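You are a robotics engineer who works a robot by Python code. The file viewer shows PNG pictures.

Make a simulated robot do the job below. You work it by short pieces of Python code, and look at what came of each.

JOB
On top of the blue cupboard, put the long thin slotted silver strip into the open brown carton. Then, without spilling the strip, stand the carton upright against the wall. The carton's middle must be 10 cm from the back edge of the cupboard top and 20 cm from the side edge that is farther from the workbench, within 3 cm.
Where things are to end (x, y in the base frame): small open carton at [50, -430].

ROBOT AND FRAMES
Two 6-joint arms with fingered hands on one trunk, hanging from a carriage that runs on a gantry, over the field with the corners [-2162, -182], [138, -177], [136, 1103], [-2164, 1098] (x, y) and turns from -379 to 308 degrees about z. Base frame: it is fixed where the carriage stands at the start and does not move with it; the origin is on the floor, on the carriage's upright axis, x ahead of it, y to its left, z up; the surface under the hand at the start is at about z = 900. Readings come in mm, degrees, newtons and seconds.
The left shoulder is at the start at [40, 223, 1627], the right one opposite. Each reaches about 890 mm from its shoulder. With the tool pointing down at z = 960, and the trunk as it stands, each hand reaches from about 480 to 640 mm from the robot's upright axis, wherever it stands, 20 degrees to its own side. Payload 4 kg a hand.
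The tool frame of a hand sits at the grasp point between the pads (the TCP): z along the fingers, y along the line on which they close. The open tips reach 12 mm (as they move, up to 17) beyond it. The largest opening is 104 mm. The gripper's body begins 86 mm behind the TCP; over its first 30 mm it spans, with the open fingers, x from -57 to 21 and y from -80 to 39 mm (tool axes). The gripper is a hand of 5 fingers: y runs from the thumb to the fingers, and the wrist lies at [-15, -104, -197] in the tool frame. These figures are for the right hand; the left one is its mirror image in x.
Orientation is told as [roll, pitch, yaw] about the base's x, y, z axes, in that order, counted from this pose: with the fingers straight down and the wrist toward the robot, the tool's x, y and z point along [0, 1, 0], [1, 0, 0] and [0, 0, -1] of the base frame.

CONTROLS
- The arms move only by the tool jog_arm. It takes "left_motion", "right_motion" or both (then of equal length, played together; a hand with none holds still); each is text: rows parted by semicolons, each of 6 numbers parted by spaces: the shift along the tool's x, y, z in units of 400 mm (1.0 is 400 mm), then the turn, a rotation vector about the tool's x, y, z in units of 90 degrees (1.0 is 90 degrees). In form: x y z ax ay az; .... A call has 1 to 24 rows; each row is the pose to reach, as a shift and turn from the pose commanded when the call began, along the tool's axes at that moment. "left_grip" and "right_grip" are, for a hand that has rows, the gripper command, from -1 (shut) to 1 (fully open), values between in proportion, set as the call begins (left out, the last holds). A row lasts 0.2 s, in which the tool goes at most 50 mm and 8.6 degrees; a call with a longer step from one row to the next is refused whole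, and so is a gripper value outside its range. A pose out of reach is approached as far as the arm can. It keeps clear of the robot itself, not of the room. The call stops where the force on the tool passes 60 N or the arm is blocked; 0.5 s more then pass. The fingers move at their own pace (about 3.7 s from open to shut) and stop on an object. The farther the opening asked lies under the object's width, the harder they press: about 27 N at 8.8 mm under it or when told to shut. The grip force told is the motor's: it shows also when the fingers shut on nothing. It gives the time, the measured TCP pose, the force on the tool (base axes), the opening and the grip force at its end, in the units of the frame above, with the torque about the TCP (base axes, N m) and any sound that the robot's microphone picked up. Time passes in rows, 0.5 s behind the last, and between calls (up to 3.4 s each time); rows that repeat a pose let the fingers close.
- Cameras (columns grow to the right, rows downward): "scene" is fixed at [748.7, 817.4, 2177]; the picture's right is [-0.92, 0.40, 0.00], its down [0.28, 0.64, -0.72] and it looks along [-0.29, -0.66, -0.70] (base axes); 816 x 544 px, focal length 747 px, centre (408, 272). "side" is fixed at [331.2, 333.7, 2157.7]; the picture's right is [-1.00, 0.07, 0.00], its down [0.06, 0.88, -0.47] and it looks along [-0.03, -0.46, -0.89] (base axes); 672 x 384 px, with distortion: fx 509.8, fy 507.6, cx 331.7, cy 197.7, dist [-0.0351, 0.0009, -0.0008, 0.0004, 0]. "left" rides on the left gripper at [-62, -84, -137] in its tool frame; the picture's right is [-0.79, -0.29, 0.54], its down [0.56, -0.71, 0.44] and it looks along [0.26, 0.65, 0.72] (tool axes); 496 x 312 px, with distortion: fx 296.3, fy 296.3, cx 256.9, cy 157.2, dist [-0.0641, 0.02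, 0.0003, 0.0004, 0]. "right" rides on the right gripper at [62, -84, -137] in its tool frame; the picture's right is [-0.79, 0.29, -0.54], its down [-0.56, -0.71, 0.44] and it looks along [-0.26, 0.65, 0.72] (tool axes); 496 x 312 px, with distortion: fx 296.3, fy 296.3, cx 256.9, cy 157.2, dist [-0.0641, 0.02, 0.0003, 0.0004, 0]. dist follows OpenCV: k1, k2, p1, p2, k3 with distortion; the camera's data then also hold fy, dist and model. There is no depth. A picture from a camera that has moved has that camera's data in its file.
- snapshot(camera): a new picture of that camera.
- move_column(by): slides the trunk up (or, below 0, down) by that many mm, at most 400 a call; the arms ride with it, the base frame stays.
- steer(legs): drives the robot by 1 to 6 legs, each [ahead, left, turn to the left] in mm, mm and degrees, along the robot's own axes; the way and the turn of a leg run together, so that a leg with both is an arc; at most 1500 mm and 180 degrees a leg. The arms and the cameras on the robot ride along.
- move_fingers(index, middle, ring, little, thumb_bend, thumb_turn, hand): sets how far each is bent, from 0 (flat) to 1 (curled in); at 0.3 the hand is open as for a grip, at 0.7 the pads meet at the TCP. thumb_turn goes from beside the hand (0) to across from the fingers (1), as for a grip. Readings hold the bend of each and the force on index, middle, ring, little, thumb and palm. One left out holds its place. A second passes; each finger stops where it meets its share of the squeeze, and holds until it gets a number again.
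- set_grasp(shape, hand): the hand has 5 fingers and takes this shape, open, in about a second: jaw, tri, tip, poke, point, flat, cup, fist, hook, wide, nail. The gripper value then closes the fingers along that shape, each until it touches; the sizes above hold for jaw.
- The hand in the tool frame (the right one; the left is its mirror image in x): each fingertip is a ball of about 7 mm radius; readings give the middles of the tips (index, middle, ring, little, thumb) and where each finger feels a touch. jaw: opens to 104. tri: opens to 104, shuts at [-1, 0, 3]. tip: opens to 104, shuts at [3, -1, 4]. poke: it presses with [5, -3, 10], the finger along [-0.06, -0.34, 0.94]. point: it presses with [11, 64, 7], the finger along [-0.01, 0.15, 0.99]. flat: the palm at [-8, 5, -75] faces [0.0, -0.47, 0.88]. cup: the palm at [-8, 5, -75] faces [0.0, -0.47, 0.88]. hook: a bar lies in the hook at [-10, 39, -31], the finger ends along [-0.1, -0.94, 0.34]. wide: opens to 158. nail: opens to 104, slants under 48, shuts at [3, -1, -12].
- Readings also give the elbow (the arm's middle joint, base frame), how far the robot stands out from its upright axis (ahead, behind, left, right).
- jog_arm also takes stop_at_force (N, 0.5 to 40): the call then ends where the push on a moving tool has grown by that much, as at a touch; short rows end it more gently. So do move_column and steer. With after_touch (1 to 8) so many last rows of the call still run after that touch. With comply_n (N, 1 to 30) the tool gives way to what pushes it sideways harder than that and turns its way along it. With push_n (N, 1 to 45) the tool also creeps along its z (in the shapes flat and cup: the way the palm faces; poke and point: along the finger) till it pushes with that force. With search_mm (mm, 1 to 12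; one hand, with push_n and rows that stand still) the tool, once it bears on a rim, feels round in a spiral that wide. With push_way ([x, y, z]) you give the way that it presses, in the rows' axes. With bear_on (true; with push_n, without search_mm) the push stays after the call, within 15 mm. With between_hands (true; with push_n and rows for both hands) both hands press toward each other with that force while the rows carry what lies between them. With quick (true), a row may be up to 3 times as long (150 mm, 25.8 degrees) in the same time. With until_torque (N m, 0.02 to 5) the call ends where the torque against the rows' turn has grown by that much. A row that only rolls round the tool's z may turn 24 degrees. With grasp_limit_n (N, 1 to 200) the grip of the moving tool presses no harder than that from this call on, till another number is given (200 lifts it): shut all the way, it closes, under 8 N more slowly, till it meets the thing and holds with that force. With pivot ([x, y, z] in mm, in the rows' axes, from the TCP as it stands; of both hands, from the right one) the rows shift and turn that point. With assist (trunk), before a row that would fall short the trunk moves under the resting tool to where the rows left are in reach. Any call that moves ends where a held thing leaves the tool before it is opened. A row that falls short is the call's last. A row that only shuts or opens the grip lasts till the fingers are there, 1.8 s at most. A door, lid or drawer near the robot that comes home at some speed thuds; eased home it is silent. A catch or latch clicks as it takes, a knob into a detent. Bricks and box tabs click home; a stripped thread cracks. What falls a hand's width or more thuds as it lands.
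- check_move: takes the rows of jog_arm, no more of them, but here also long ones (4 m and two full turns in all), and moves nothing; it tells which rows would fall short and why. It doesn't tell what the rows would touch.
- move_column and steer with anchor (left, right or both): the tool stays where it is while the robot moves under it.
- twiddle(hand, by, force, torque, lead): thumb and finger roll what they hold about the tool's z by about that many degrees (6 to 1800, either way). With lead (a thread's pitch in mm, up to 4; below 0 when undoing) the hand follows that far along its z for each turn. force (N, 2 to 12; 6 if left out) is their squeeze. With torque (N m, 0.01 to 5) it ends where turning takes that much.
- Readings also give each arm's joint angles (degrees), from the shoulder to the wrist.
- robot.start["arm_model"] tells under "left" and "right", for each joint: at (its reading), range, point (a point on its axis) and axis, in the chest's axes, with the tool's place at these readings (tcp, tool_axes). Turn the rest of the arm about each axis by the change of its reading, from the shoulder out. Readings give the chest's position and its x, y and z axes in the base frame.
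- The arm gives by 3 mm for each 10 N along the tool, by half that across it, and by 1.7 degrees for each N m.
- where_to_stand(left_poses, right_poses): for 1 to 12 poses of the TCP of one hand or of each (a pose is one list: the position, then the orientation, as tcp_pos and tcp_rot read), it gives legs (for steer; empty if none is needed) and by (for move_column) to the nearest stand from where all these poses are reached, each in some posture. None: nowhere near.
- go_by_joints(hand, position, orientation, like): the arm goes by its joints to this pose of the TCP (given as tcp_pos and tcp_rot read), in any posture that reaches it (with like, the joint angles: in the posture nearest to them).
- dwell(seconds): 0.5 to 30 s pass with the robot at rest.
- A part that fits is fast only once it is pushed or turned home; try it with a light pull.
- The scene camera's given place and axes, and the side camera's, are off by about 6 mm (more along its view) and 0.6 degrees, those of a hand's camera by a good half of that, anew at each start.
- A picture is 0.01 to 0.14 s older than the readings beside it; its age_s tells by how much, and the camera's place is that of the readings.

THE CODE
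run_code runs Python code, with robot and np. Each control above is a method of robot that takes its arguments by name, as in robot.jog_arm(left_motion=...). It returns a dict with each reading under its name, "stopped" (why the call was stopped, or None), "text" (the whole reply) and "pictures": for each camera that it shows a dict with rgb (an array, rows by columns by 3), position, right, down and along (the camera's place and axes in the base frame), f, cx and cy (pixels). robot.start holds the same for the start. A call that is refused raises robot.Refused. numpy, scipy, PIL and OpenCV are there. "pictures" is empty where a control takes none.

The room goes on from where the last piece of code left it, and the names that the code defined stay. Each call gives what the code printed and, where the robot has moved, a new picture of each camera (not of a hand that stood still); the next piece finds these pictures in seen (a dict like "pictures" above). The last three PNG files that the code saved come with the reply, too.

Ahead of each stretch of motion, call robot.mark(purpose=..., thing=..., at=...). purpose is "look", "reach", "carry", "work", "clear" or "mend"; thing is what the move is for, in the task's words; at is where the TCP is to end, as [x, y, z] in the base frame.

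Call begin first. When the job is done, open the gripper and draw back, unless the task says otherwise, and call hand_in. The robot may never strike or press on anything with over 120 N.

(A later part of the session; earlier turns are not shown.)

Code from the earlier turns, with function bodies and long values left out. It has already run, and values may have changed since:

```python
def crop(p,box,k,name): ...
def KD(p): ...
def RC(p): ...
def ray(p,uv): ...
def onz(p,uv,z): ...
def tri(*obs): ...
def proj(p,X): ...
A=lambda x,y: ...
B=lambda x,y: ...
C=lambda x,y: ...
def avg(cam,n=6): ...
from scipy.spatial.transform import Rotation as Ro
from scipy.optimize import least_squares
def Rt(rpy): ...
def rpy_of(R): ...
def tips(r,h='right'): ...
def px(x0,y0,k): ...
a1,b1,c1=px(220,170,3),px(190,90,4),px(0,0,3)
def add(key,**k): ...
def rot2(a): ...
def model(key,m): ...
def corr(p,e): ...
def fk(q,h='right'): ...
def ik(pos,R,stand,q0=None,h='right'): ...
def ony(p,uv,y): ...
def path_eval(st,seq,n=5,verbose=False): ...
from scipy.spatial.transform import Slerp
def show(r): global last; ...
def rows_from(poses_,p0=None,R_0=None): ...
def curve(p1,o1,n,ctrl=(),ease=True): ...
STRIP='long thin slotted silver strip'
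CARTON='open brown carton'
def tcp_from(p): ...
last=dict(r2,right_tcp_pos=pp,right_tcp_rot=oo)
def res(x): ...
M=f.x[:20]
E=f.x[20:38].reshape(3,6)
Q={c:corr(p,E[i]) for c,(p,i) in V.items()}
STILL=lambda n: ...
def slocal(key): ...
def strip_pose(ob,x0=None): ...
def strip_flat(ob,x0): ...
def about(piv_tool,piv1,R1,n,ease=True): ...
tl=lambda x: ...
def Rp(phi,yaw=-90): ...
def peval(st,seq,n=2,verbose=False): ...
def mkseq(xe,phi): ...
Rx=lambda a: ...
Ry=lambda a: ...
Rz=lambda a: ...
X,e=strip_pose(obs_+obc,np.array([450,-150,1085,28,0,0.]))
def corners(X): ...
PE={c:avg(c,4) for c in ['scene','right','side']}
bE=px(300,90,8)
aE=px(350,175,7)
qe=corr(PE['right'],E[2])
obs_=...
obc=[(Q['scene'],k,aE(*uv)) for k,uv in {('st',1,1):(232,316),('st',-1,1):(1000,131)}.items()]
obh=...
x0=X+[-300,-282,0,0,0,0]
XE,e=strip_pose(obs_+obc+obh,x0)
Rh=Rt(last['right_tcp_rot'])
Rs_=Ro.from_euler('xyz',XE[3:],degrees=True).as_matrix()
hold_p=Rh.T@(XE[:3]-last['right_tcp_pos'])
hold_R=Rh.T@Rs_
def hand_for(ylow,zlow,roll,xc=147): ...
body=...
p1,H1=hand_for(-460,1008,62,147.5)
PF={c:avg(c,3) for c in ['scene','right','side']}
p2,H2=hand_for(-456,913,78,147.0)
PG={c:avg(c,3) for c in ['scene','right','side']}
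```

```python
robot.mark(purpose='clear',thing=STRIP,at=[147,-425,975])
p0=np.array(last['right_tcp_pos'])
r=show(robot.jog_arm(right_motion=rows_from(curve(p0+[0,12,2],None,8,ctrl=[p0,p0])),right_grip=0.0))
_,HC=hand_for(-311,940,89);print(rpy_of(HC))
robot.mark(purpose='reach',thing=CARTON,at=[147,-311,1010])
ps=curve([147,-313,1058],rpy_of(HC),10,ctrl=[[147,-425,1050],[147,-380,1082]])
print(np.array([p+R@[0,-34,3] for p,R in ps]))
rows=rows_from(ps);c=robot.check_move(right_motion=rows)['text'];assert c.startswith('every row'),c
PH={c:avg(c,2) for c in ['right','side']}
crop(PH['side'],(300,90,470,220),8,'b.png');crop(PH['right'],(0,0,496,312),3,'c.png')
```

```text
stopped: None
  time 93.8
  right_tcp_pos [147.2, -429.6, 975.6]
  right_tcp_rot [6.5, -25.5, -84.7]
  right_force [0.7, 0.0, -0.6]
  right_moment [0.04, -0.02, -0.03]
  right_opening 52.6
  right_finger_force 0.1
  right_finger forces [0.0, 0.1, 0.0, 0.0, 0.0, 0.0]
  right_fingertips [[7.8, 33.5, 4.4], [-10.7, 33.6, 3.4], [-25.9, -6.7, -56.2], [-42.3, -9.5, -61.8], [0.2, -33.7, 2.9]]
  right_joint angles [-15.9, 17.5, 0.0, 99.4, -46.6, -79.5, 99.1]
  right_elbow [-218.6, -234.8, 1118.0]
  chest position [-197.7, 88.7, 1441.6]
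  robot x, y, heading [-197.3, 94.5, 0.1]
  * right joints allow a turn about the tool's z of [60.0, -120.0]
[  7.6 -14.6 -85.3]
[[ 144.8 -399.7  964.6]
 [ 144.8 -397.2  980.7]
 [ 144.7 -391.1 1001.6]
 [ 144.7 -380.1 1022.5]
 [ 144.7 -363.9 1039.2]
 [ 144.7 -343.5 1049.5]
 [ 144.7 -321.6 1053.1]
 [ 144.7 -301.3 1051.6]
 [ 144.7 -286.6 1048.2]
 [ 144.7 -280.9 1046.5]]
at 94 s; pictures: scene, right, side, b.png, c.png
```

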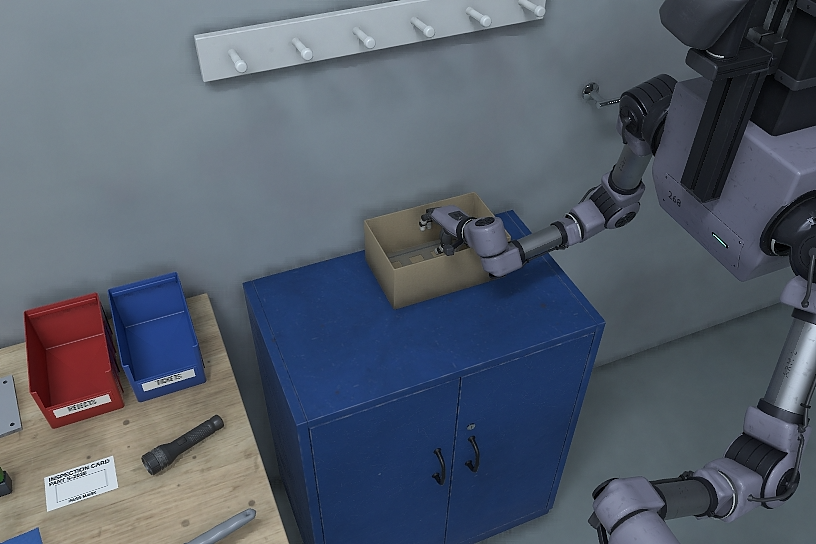

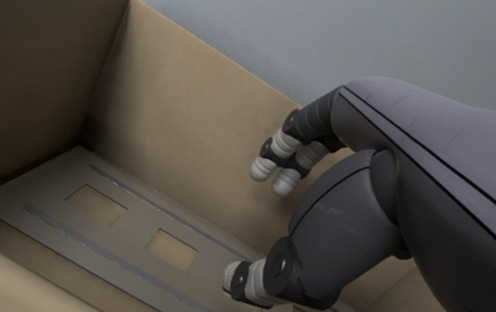

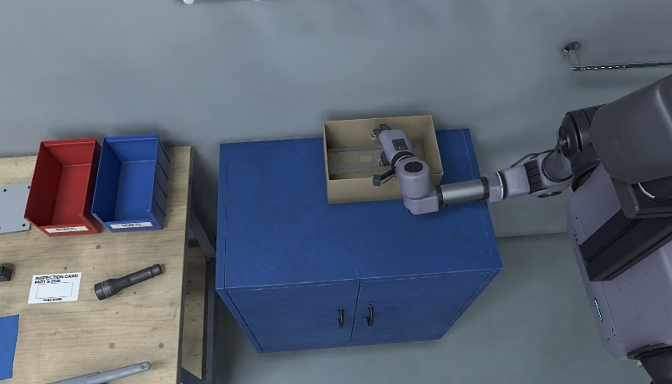

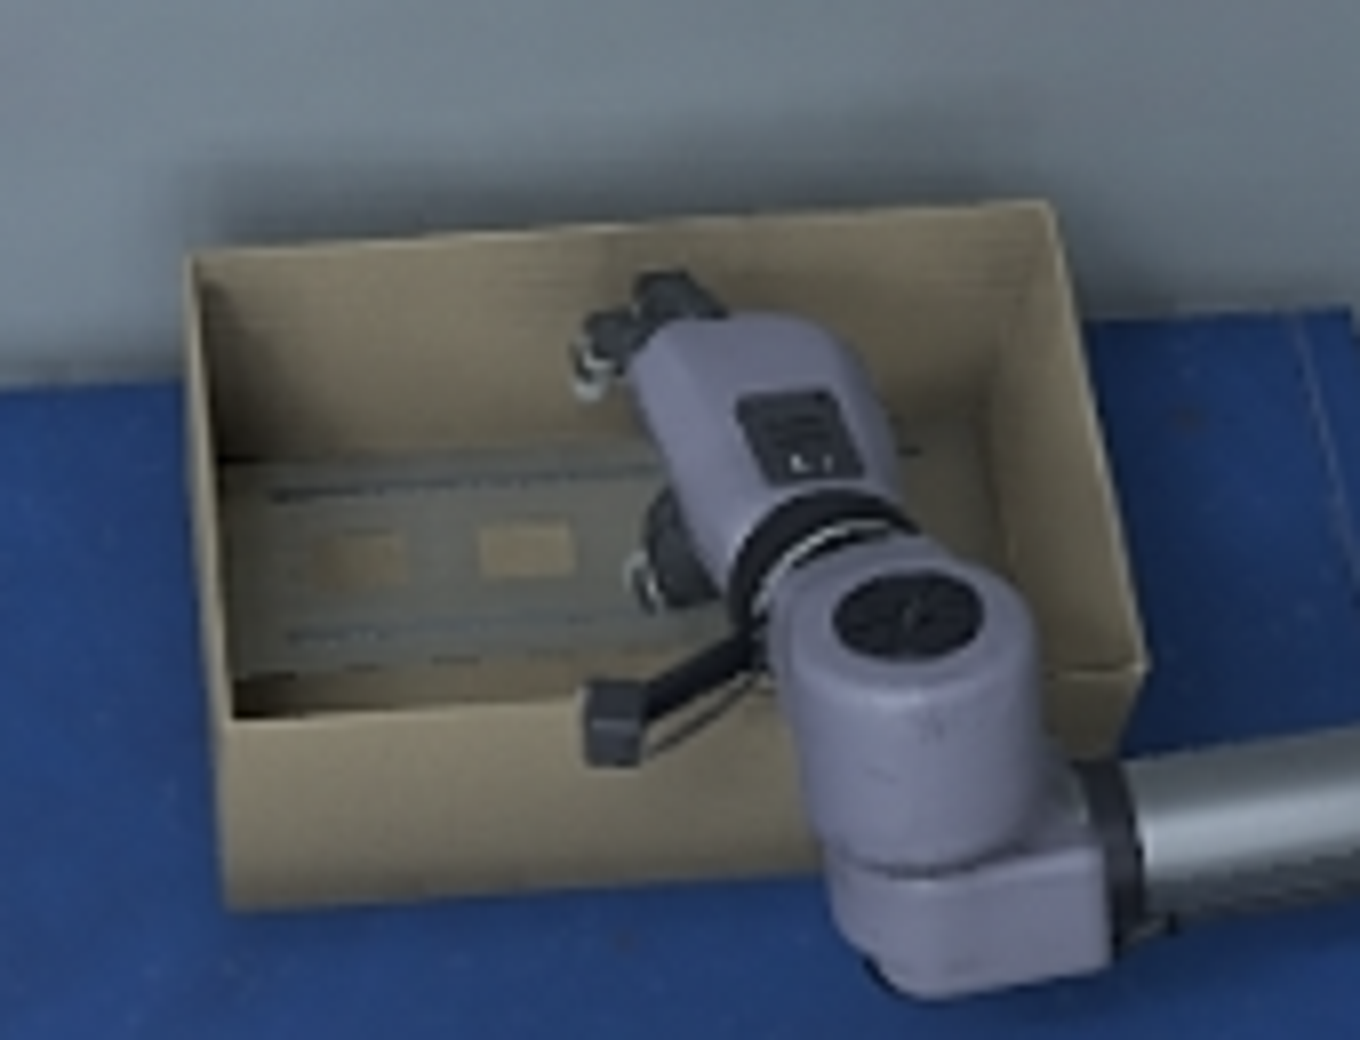

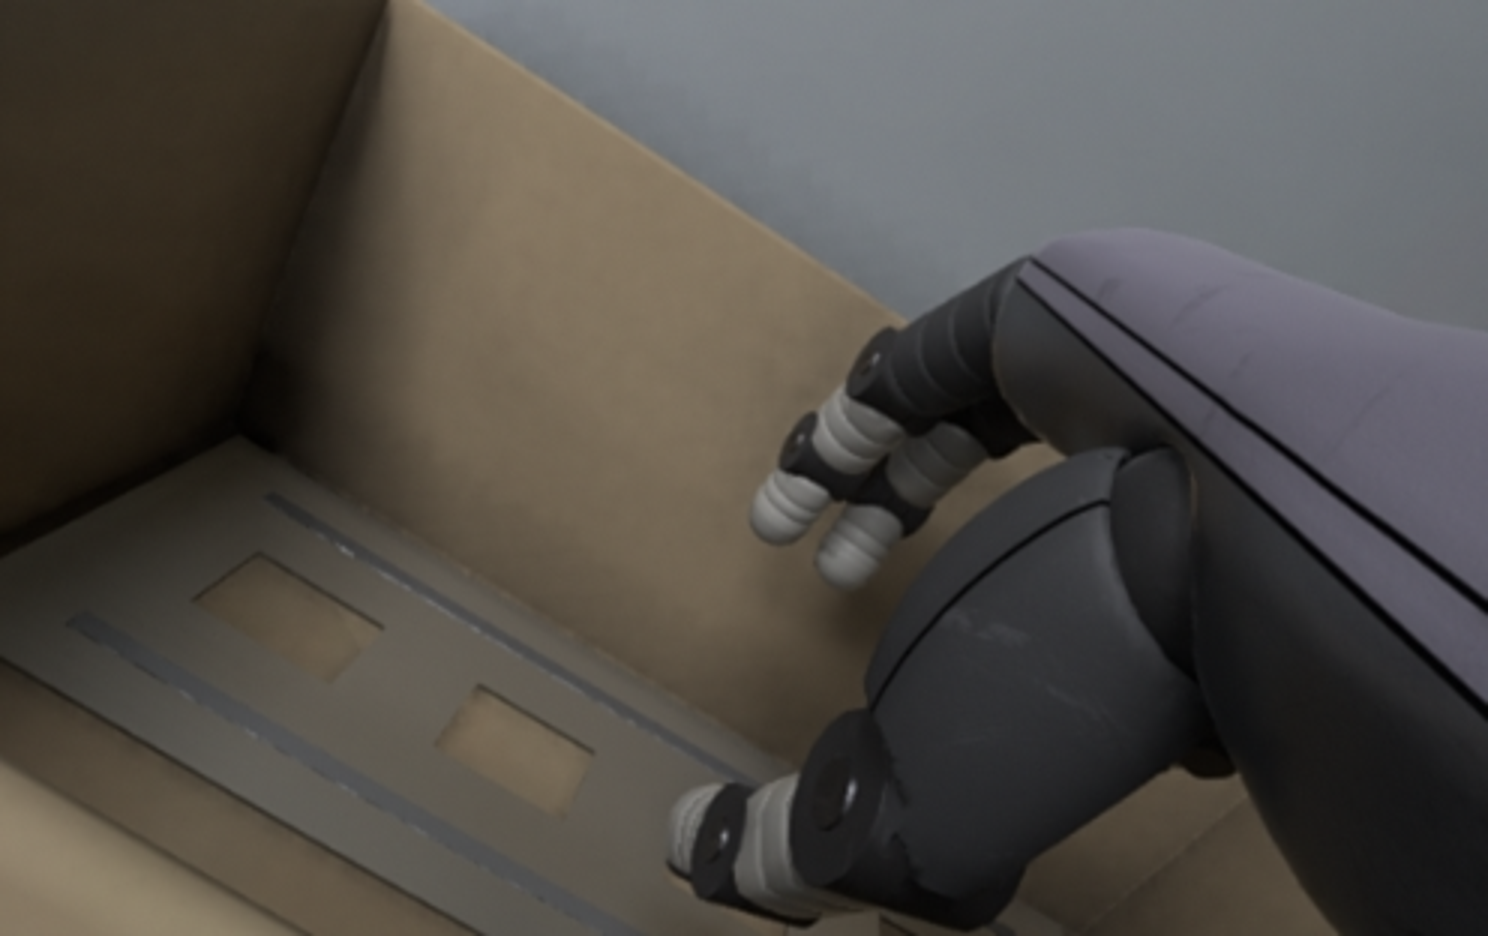

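```python
from scipy.interpolate import CubicSpline
wp=np.array([last['right_tcp_pos'],[147,-412,1030],[147,-375,1058],[147,-335,1062],[147,-314,1045],[147,-311.5,1011]])
d=np.r_[0,np.cumsum(np.linalg.norm(np.diff(wp,axis=0),axis=1))];cs=CubicSpline(d/d[-1],wp,bc_type='natural')
sl=Slerp([0,1],Ro.from_matrix([Rt(last['right_tcp_rot']),HC]));n=14
ts=[(i/n)**2*(3-2*i/n) for i in range(1,n+1)];ps=[(cs(t),sl(min(1,t*1.5)).as_matrix()) for t in ts]
print(np.array([np.r_[(p+R@[0,-25,3])[1:],(p+R@[0,25,4])[1:]] for p,R in ps]))
robot.mark(purpose='reach',thing=CARTON,at=[147,-311.5,1011])
r=show(robot.jog_arm(right_motion=rows_from(ps),right_grip=-0.32))
if r['stopped'] is None and np.linalg.norm(r['right_force'])<3:
    r=show(robot.jog_arm(right_motion=STILL(2),right_grip=-1,grasp_limit_n=18))
PI={c:avg(c,3) for c in ['scene','side']}
crop(PI['side'],(300,90,470,220),8,'b.png');crop(PI['scene'],(350,175,550,315),7,'a.png')
```

```text
[[-407.8  965.3 -453.2  985.7]
 [-406.   974.1 -451.7  994. ]
 [-403.   987.4 -449.  1006.5]
 [-397.7 1003.6 -444.1 1021.6]
 [-388.3 1020.4 -435.2 1037.2]
 [-373.  1035.5 -420.4 1050.9]
 [-353.2 1047.2 -401.  1061.2]
 [-331.2 1054.2 -379.4 1066.7]
 [-310.3 1052.3 -358.7 1064. ]
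 [-294.2 1041.1 -342.7 1052.8]
 [-287.6 1026.8 -336.  1038.4]
 [-287.  1013.8 -335.5 1025.5]
 [-287.8 1005.  -336.2 1016.7]
 [-288.1 1001.8 -336.6 1013.5]]
stopped: None
  time 96.9
  right_tcp_pos [148.0, -312.0, 1011.1]
  right_tcp_rot [7.9, -14.6, -85.3]
  right_force [-0.2, -0.3, -0.3]
  right_moment [-0.04, -0.01, -0.04]
  right_opening 35.3
  right_finger_force 0.2
  right_finger forces [0.0, 0.1, 0.0, 0.0, 0.0, 0.0]
  right_fingertips [[8.0, 24.3, 3.9], [-9.7, 25.2, 4.0], [-26.4, -6.9, -54.6], [-42.3, -9.5, -61.8], [0.0, -26.0, 2.9]]
  right_joint angles [-13.2, -1.5, 0.0, 113.5, -51.9, -86.1, 83.6]
  right_elbow [-204.3, -125.3, 1099.3]
  chest position [-197.6, 88.7, 1441.6]
  robot x, y, heading [-197.3, 94.5, 0.1]
  * right joints allow a turn about the tool's z of [40.0, -130.0]
stopped: None
  time 99.4
  right_tcp_pos [148.1, -311.9, 1011.0]
  right_tcp_rot [7.9, -14.5, -85.3]
  right_force [1.4, -0.1, 0.3]
  right_moment [-0.02, 0.0, 0.02]
  right_opening 0.0
  right_finger_force 18.2
  right_finger forces [8.7, 7.5, 0.0, 0.0, 16.4, 0.0]
  right_fingertips [[5.6, 4.4, 4.2], [-9.9, 3.8, 4.1], [-26.1, -7.9, -62.6], [-42.0, -8.8, -67.5], [0.1, -10.1, 1.7]]
  right_joint angles [-13.3, -1.5, 0.0, 113.5, -51.9, -86.1, 83.6]
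  right_elbow [-204.3, -125.3, 1099.3]
  chest position [-197.6, 88.7, 1441.6]
  robot x, y, heading [-197.3, 94.5, 0.1]
  * left_mean force [-0.1, -0.15, -0.04]
  * right_mean force [0.21, -0.06, 0.0]
  * right_touch [[5.0, 0.3, 2.8], [-9.4, -2.3, 3.5], None, None, [0.1, -4.5, 3.0]]
  * right joints allow a turn about the tool's z of [40.0, -130.0]
at 99 s; pictures: scene, right, side, b.png, a.png
```

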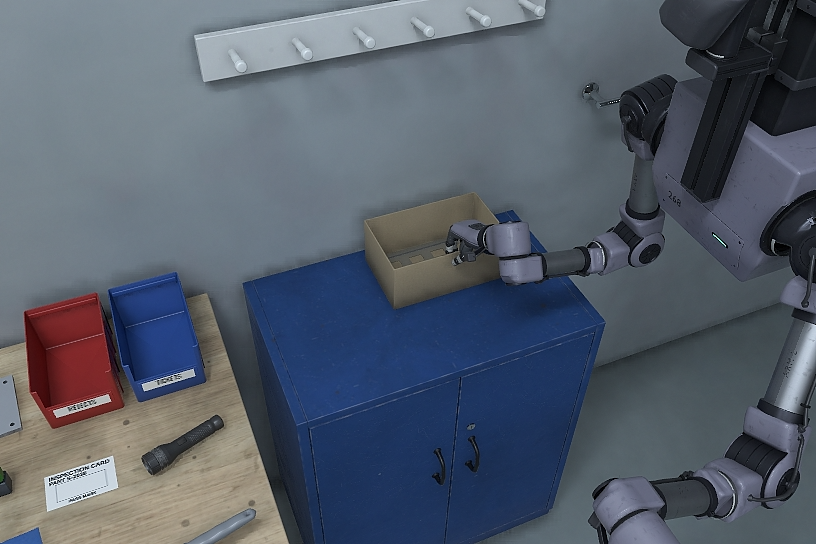

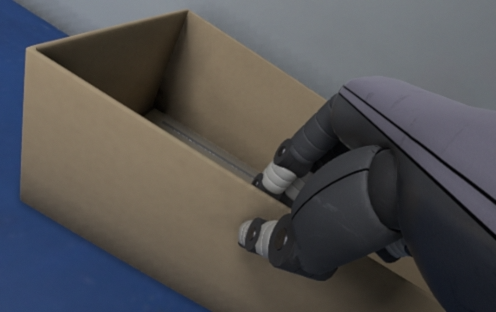

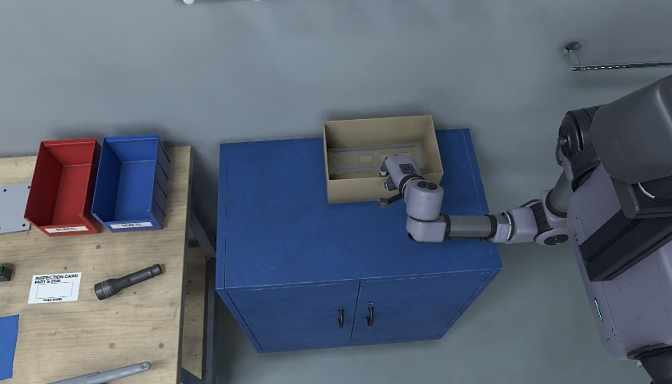

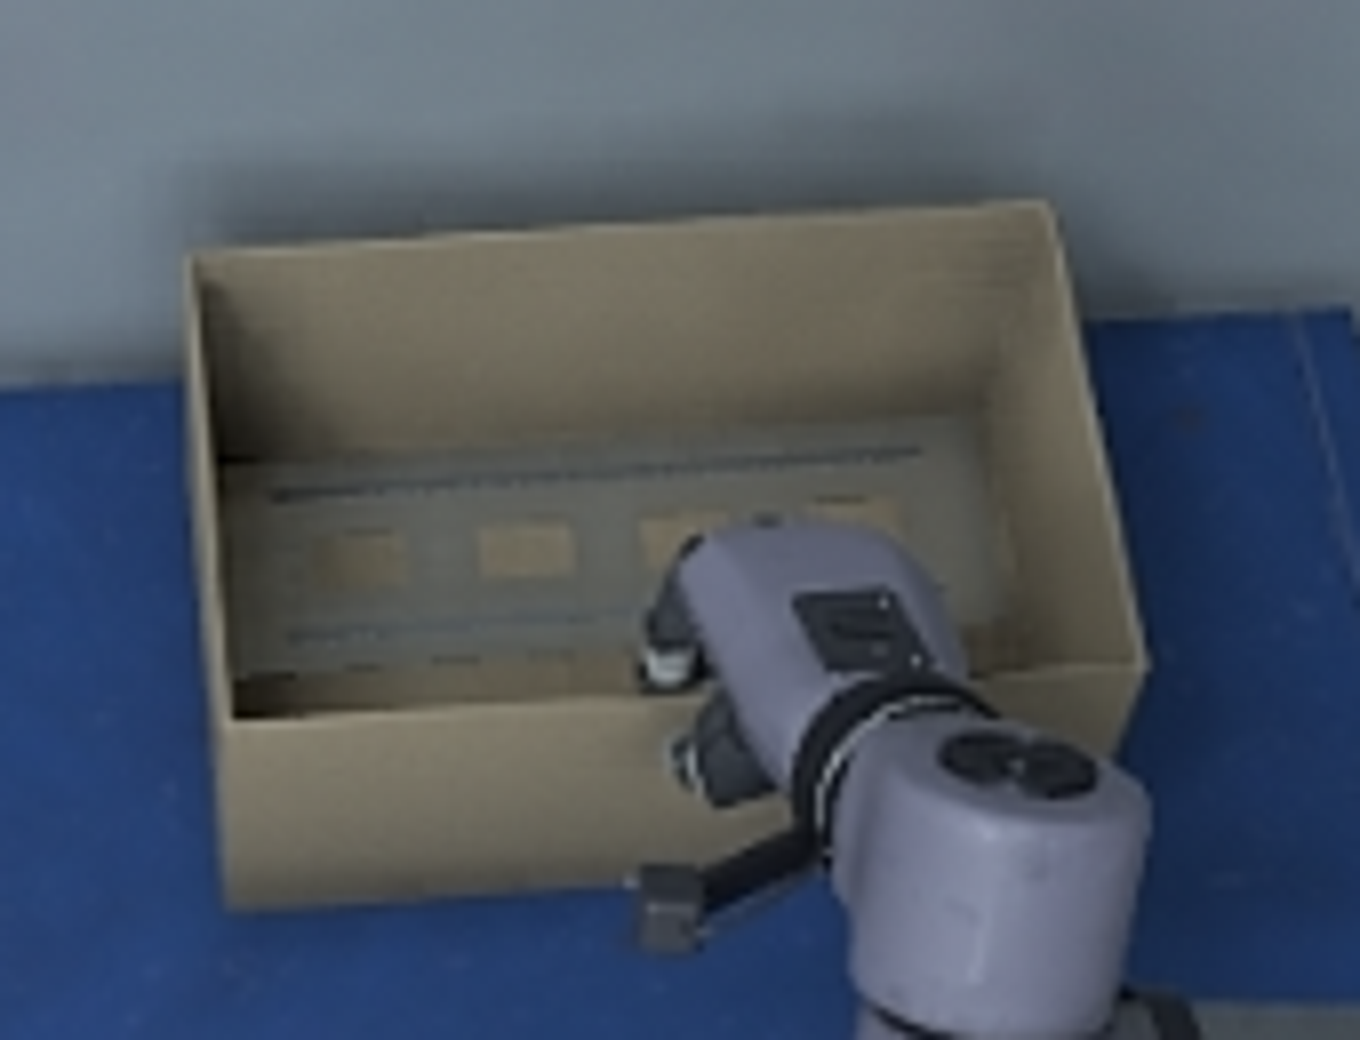

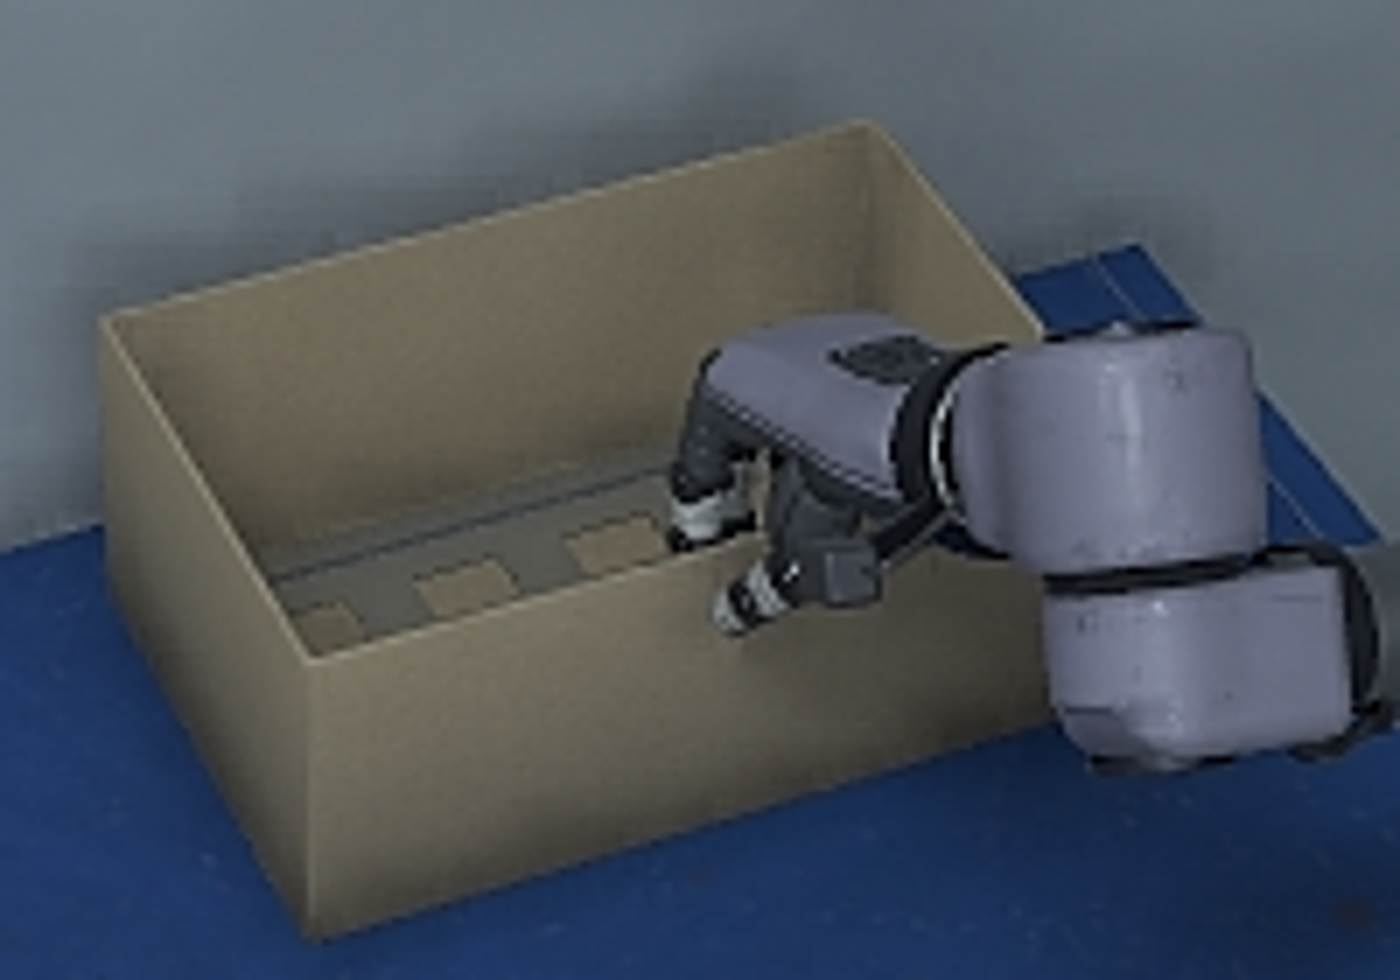

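```python
robot.mark(purpose='carry',thing=CARTON,at=[53,-350,1011])
p0=np.array(last['right_tcp_pos'])
rows=rows_from(curve(p0+[-95,-23,1],None,12,ctrl=[p0+[-85,-6,1.5]]));c=robot.check_move(right_motion=rows)['text'];assert c.startswith('every row'),c
r=show(robot.jog_arm(right_motion=rows))
PJ={c:avg(c,3) for c in ['scene','side']}
crop(PJ['side'],(340,85,510,215),8,'b.png');crop(PJ['scene'],(370,155,570,295),7,'a.png')
```

```text
stopped: None
  time 102.1
  right_tcp_pos [52.9, -335.0, 1011.7]
  right_tcp_rot [7.9, -14.5, -85.3]
  right_force [0.3, 0.7, -0.4]
  right_moment [0.03, -0.01, 0.05]
  right_opening 0.0
  right_finger_force 18.3
  right_finger forces [7.2, 8.7, 0.0, 0.0, 17.5, 0.0]
  right_fingertips [[5.7, 3.3, 4.7], [-9.9, 3.8, 4.1], [-26.9, -4.5, -65.8], [-43.2, -6.6, -71.2], [0.1, -10.1, 1.7]]
  right_joint angles [-31.4, 5.3, 0.0, 125.5, -46.9, -85.0, 90.7]
  right_elbow [-308.4, -166.3, 1130.2]
  chest position [-197.6, 88.8, 1441.6]
  robot x, y, heading [-197.3, 94.5, 0.1]
  * right_touch [[5.9, -0.8, 2.8], [-10.6, -0.7, 3.0], None, None, [0.1, -4.9, 3.4]]
  * right joints allow a turn about the tool's z of [40.0, -70.0]
at 102 s; pictures: scene, right, side, b.png, a.png
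```

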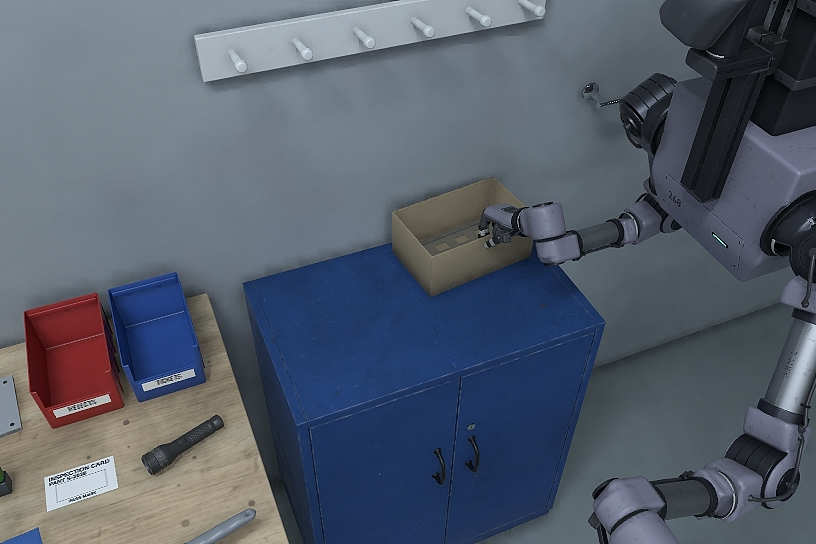

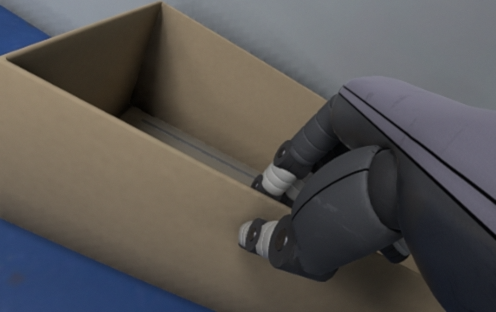

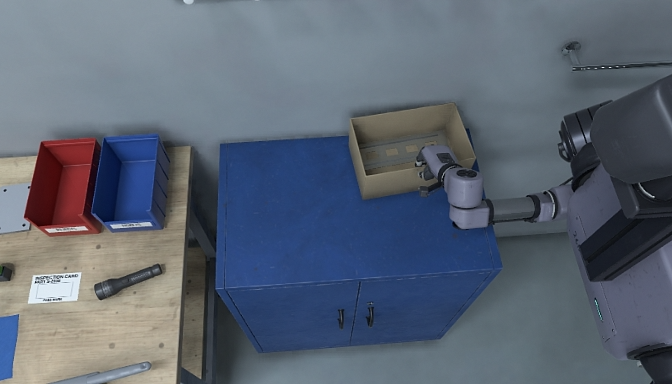

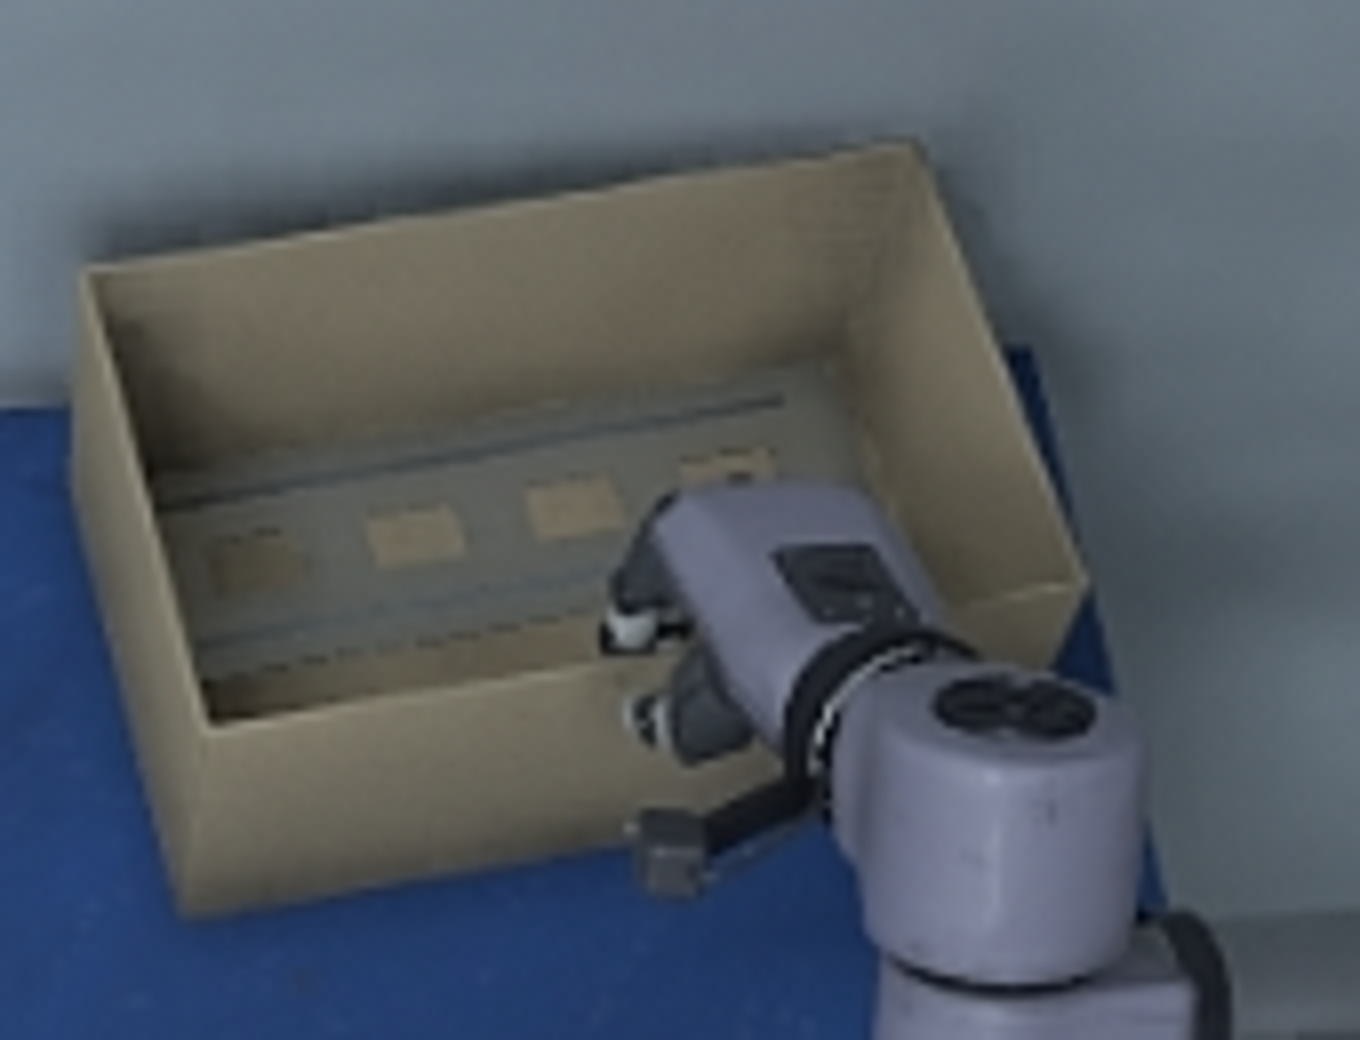

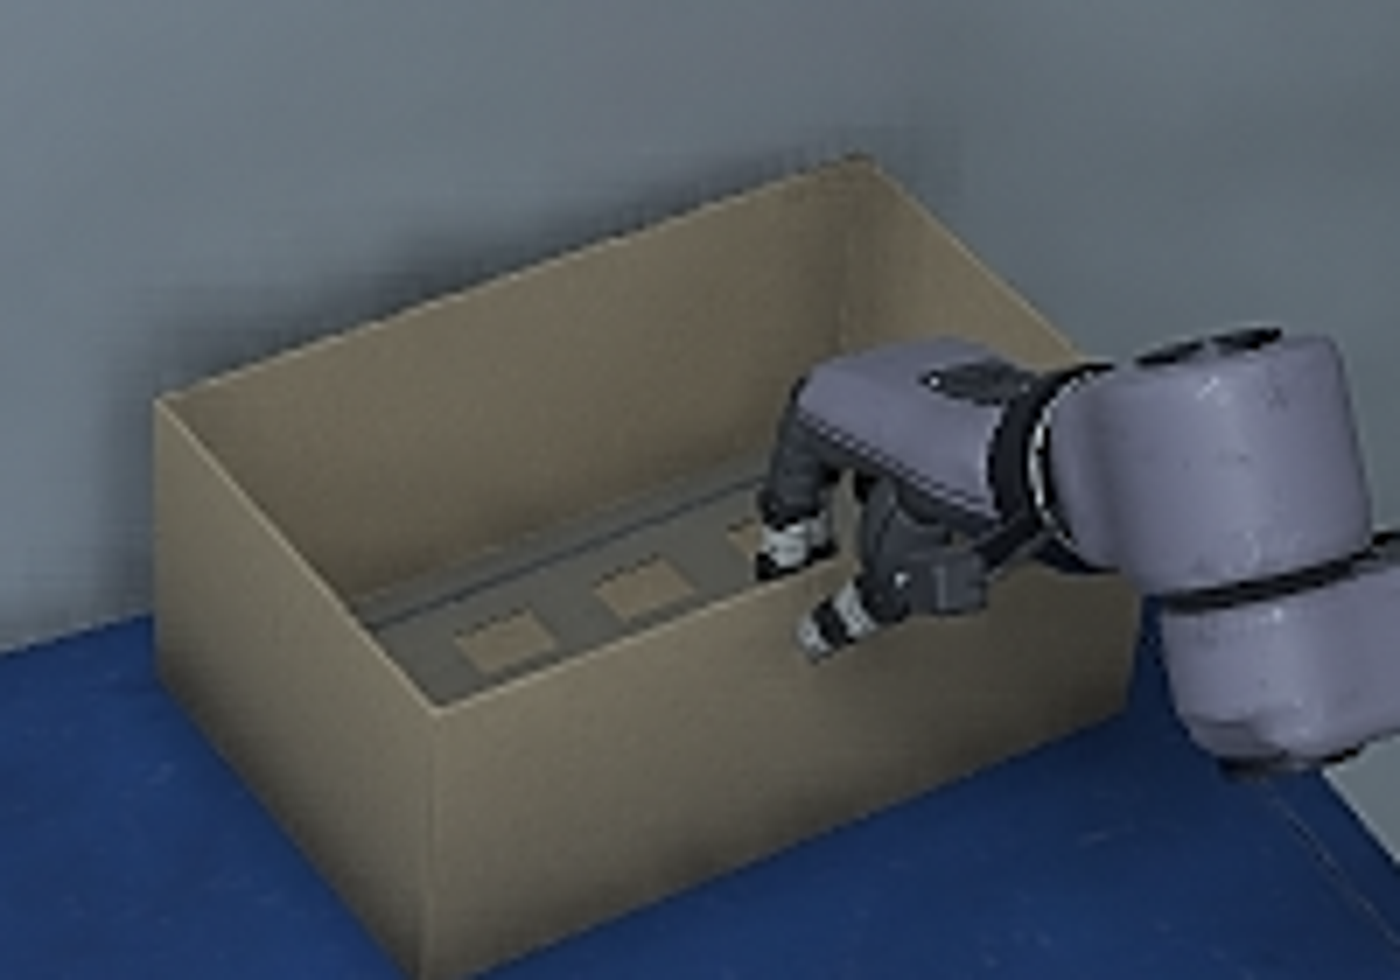

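```python
bJ=px(340,85,8);aJ=px(370,155,7)
def carton_pose(ob):
    def r(x):
        R=Ro.from_euler('xyz',x[3:],degrees=True).as_matrix()
        return np.ravel([proj(p,x[:3]+R@[k[0]*M[13]/2,k[1]*M[14]/2,k[2]*M[16]])[0]-uv for p,k,uv in ob])
    f=least_squares(r,[50,-430,899,0,0,0]);return f.x,abs(f.fun).max()
ob=[(Q['side'],k,bJ(*u)) for k,u in {(1,-1,1):(82,268),(1,1,1):(206,734),(-1,-1,1):(916,139),(-1,1,1):(1089,581),(1,1,0):(180,921)}.items()]+[(Q['scene'],k,aJ(*u)) for k,u in {(1,-1,1):(155,399),(1,1,1):(435,716),(-1,-1,1):(862,154),(-1,1,0):(1125,710),(1,-1,0):(158,677)}.items()]
XC,e=carton_pose(ob);print(XC,e)
p0=np.array(last['right_tcp_pos']);Ra=Rt(last['right_tcp_rot']);dy=0.4-XC[5];n=12
ps=[(p0+[0,-30*(i/n),-0.7*min(1,i/5)],Rz(dy*min(1,i/5))@Ra) for i in range(1,n+1)]
r=show(robot.jog_arm(right_motion=rows_from(ps),stop_at_force=4))
PK={c:avg(c,3) for c in ['scene','side','right']}
crop(PK['side'],(340,85,510,215),8,'b.png');crop(PK['scene'],(370,155,570,295),7,'a.png');crop(PK['right'],(0,0,496,312),3,'c.png')
```

```text
[  63.7 -425.5  900.3    0.1    0.1    7.2] 0.3716986763883483
stopped: stopped in row 9 (right hand): the force on the tool changed by as much as was asked; the commanded pose now lies on the row's line, as far along as the tool got
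  time 104.4
  right_tcp_pos [52.9, -352.4, 1011.5]
  right_tcp_rot [7.7, -14.6, -92.4]
  right_force [0.5, 1.3, -0.2]
  right_moment [-0.01, 0.02, 0.09]
  right_opening 0.0
  right_finger_force 18.1
  right_finger forces [6.3, 10.6, 0.0, 0.0, 17.8, 0.1]
  right_fingertips [[5.7, 3.3, 4.7], [-9.9, 3.8, 4.1], [-26.9, -4.5, -65.8], [-43.2, -6.6, -71.2], [0.7, -11.1, 1.7]]
  right_joint angles [-28.2, 8.5, 0.0, 123.4, -44.7, -92.4, 95.2]
  right_elbow [-291.0, -182.9, 1127.8]
  chest position [-197.7, 88.8, 1441.5]
  robot x, y, heading [-197.3, 94.5, 0.1]
  * right_touch [[6.1, -2.1, 2.3], [-9.7, -2.5, 3.0], None, None, [-0.3, -6.3, 4.7]]
  * right joints allow a turn about the tool's z of [30.0, -70.0]
  * stopped in row 9 (right hand) the force on the tool changed by as much as was asked; the commanded pose now lies on the row's line, as far along as the tool got
at 104 s; pictures: scene, right, side, b.png, a.png, c.png
```

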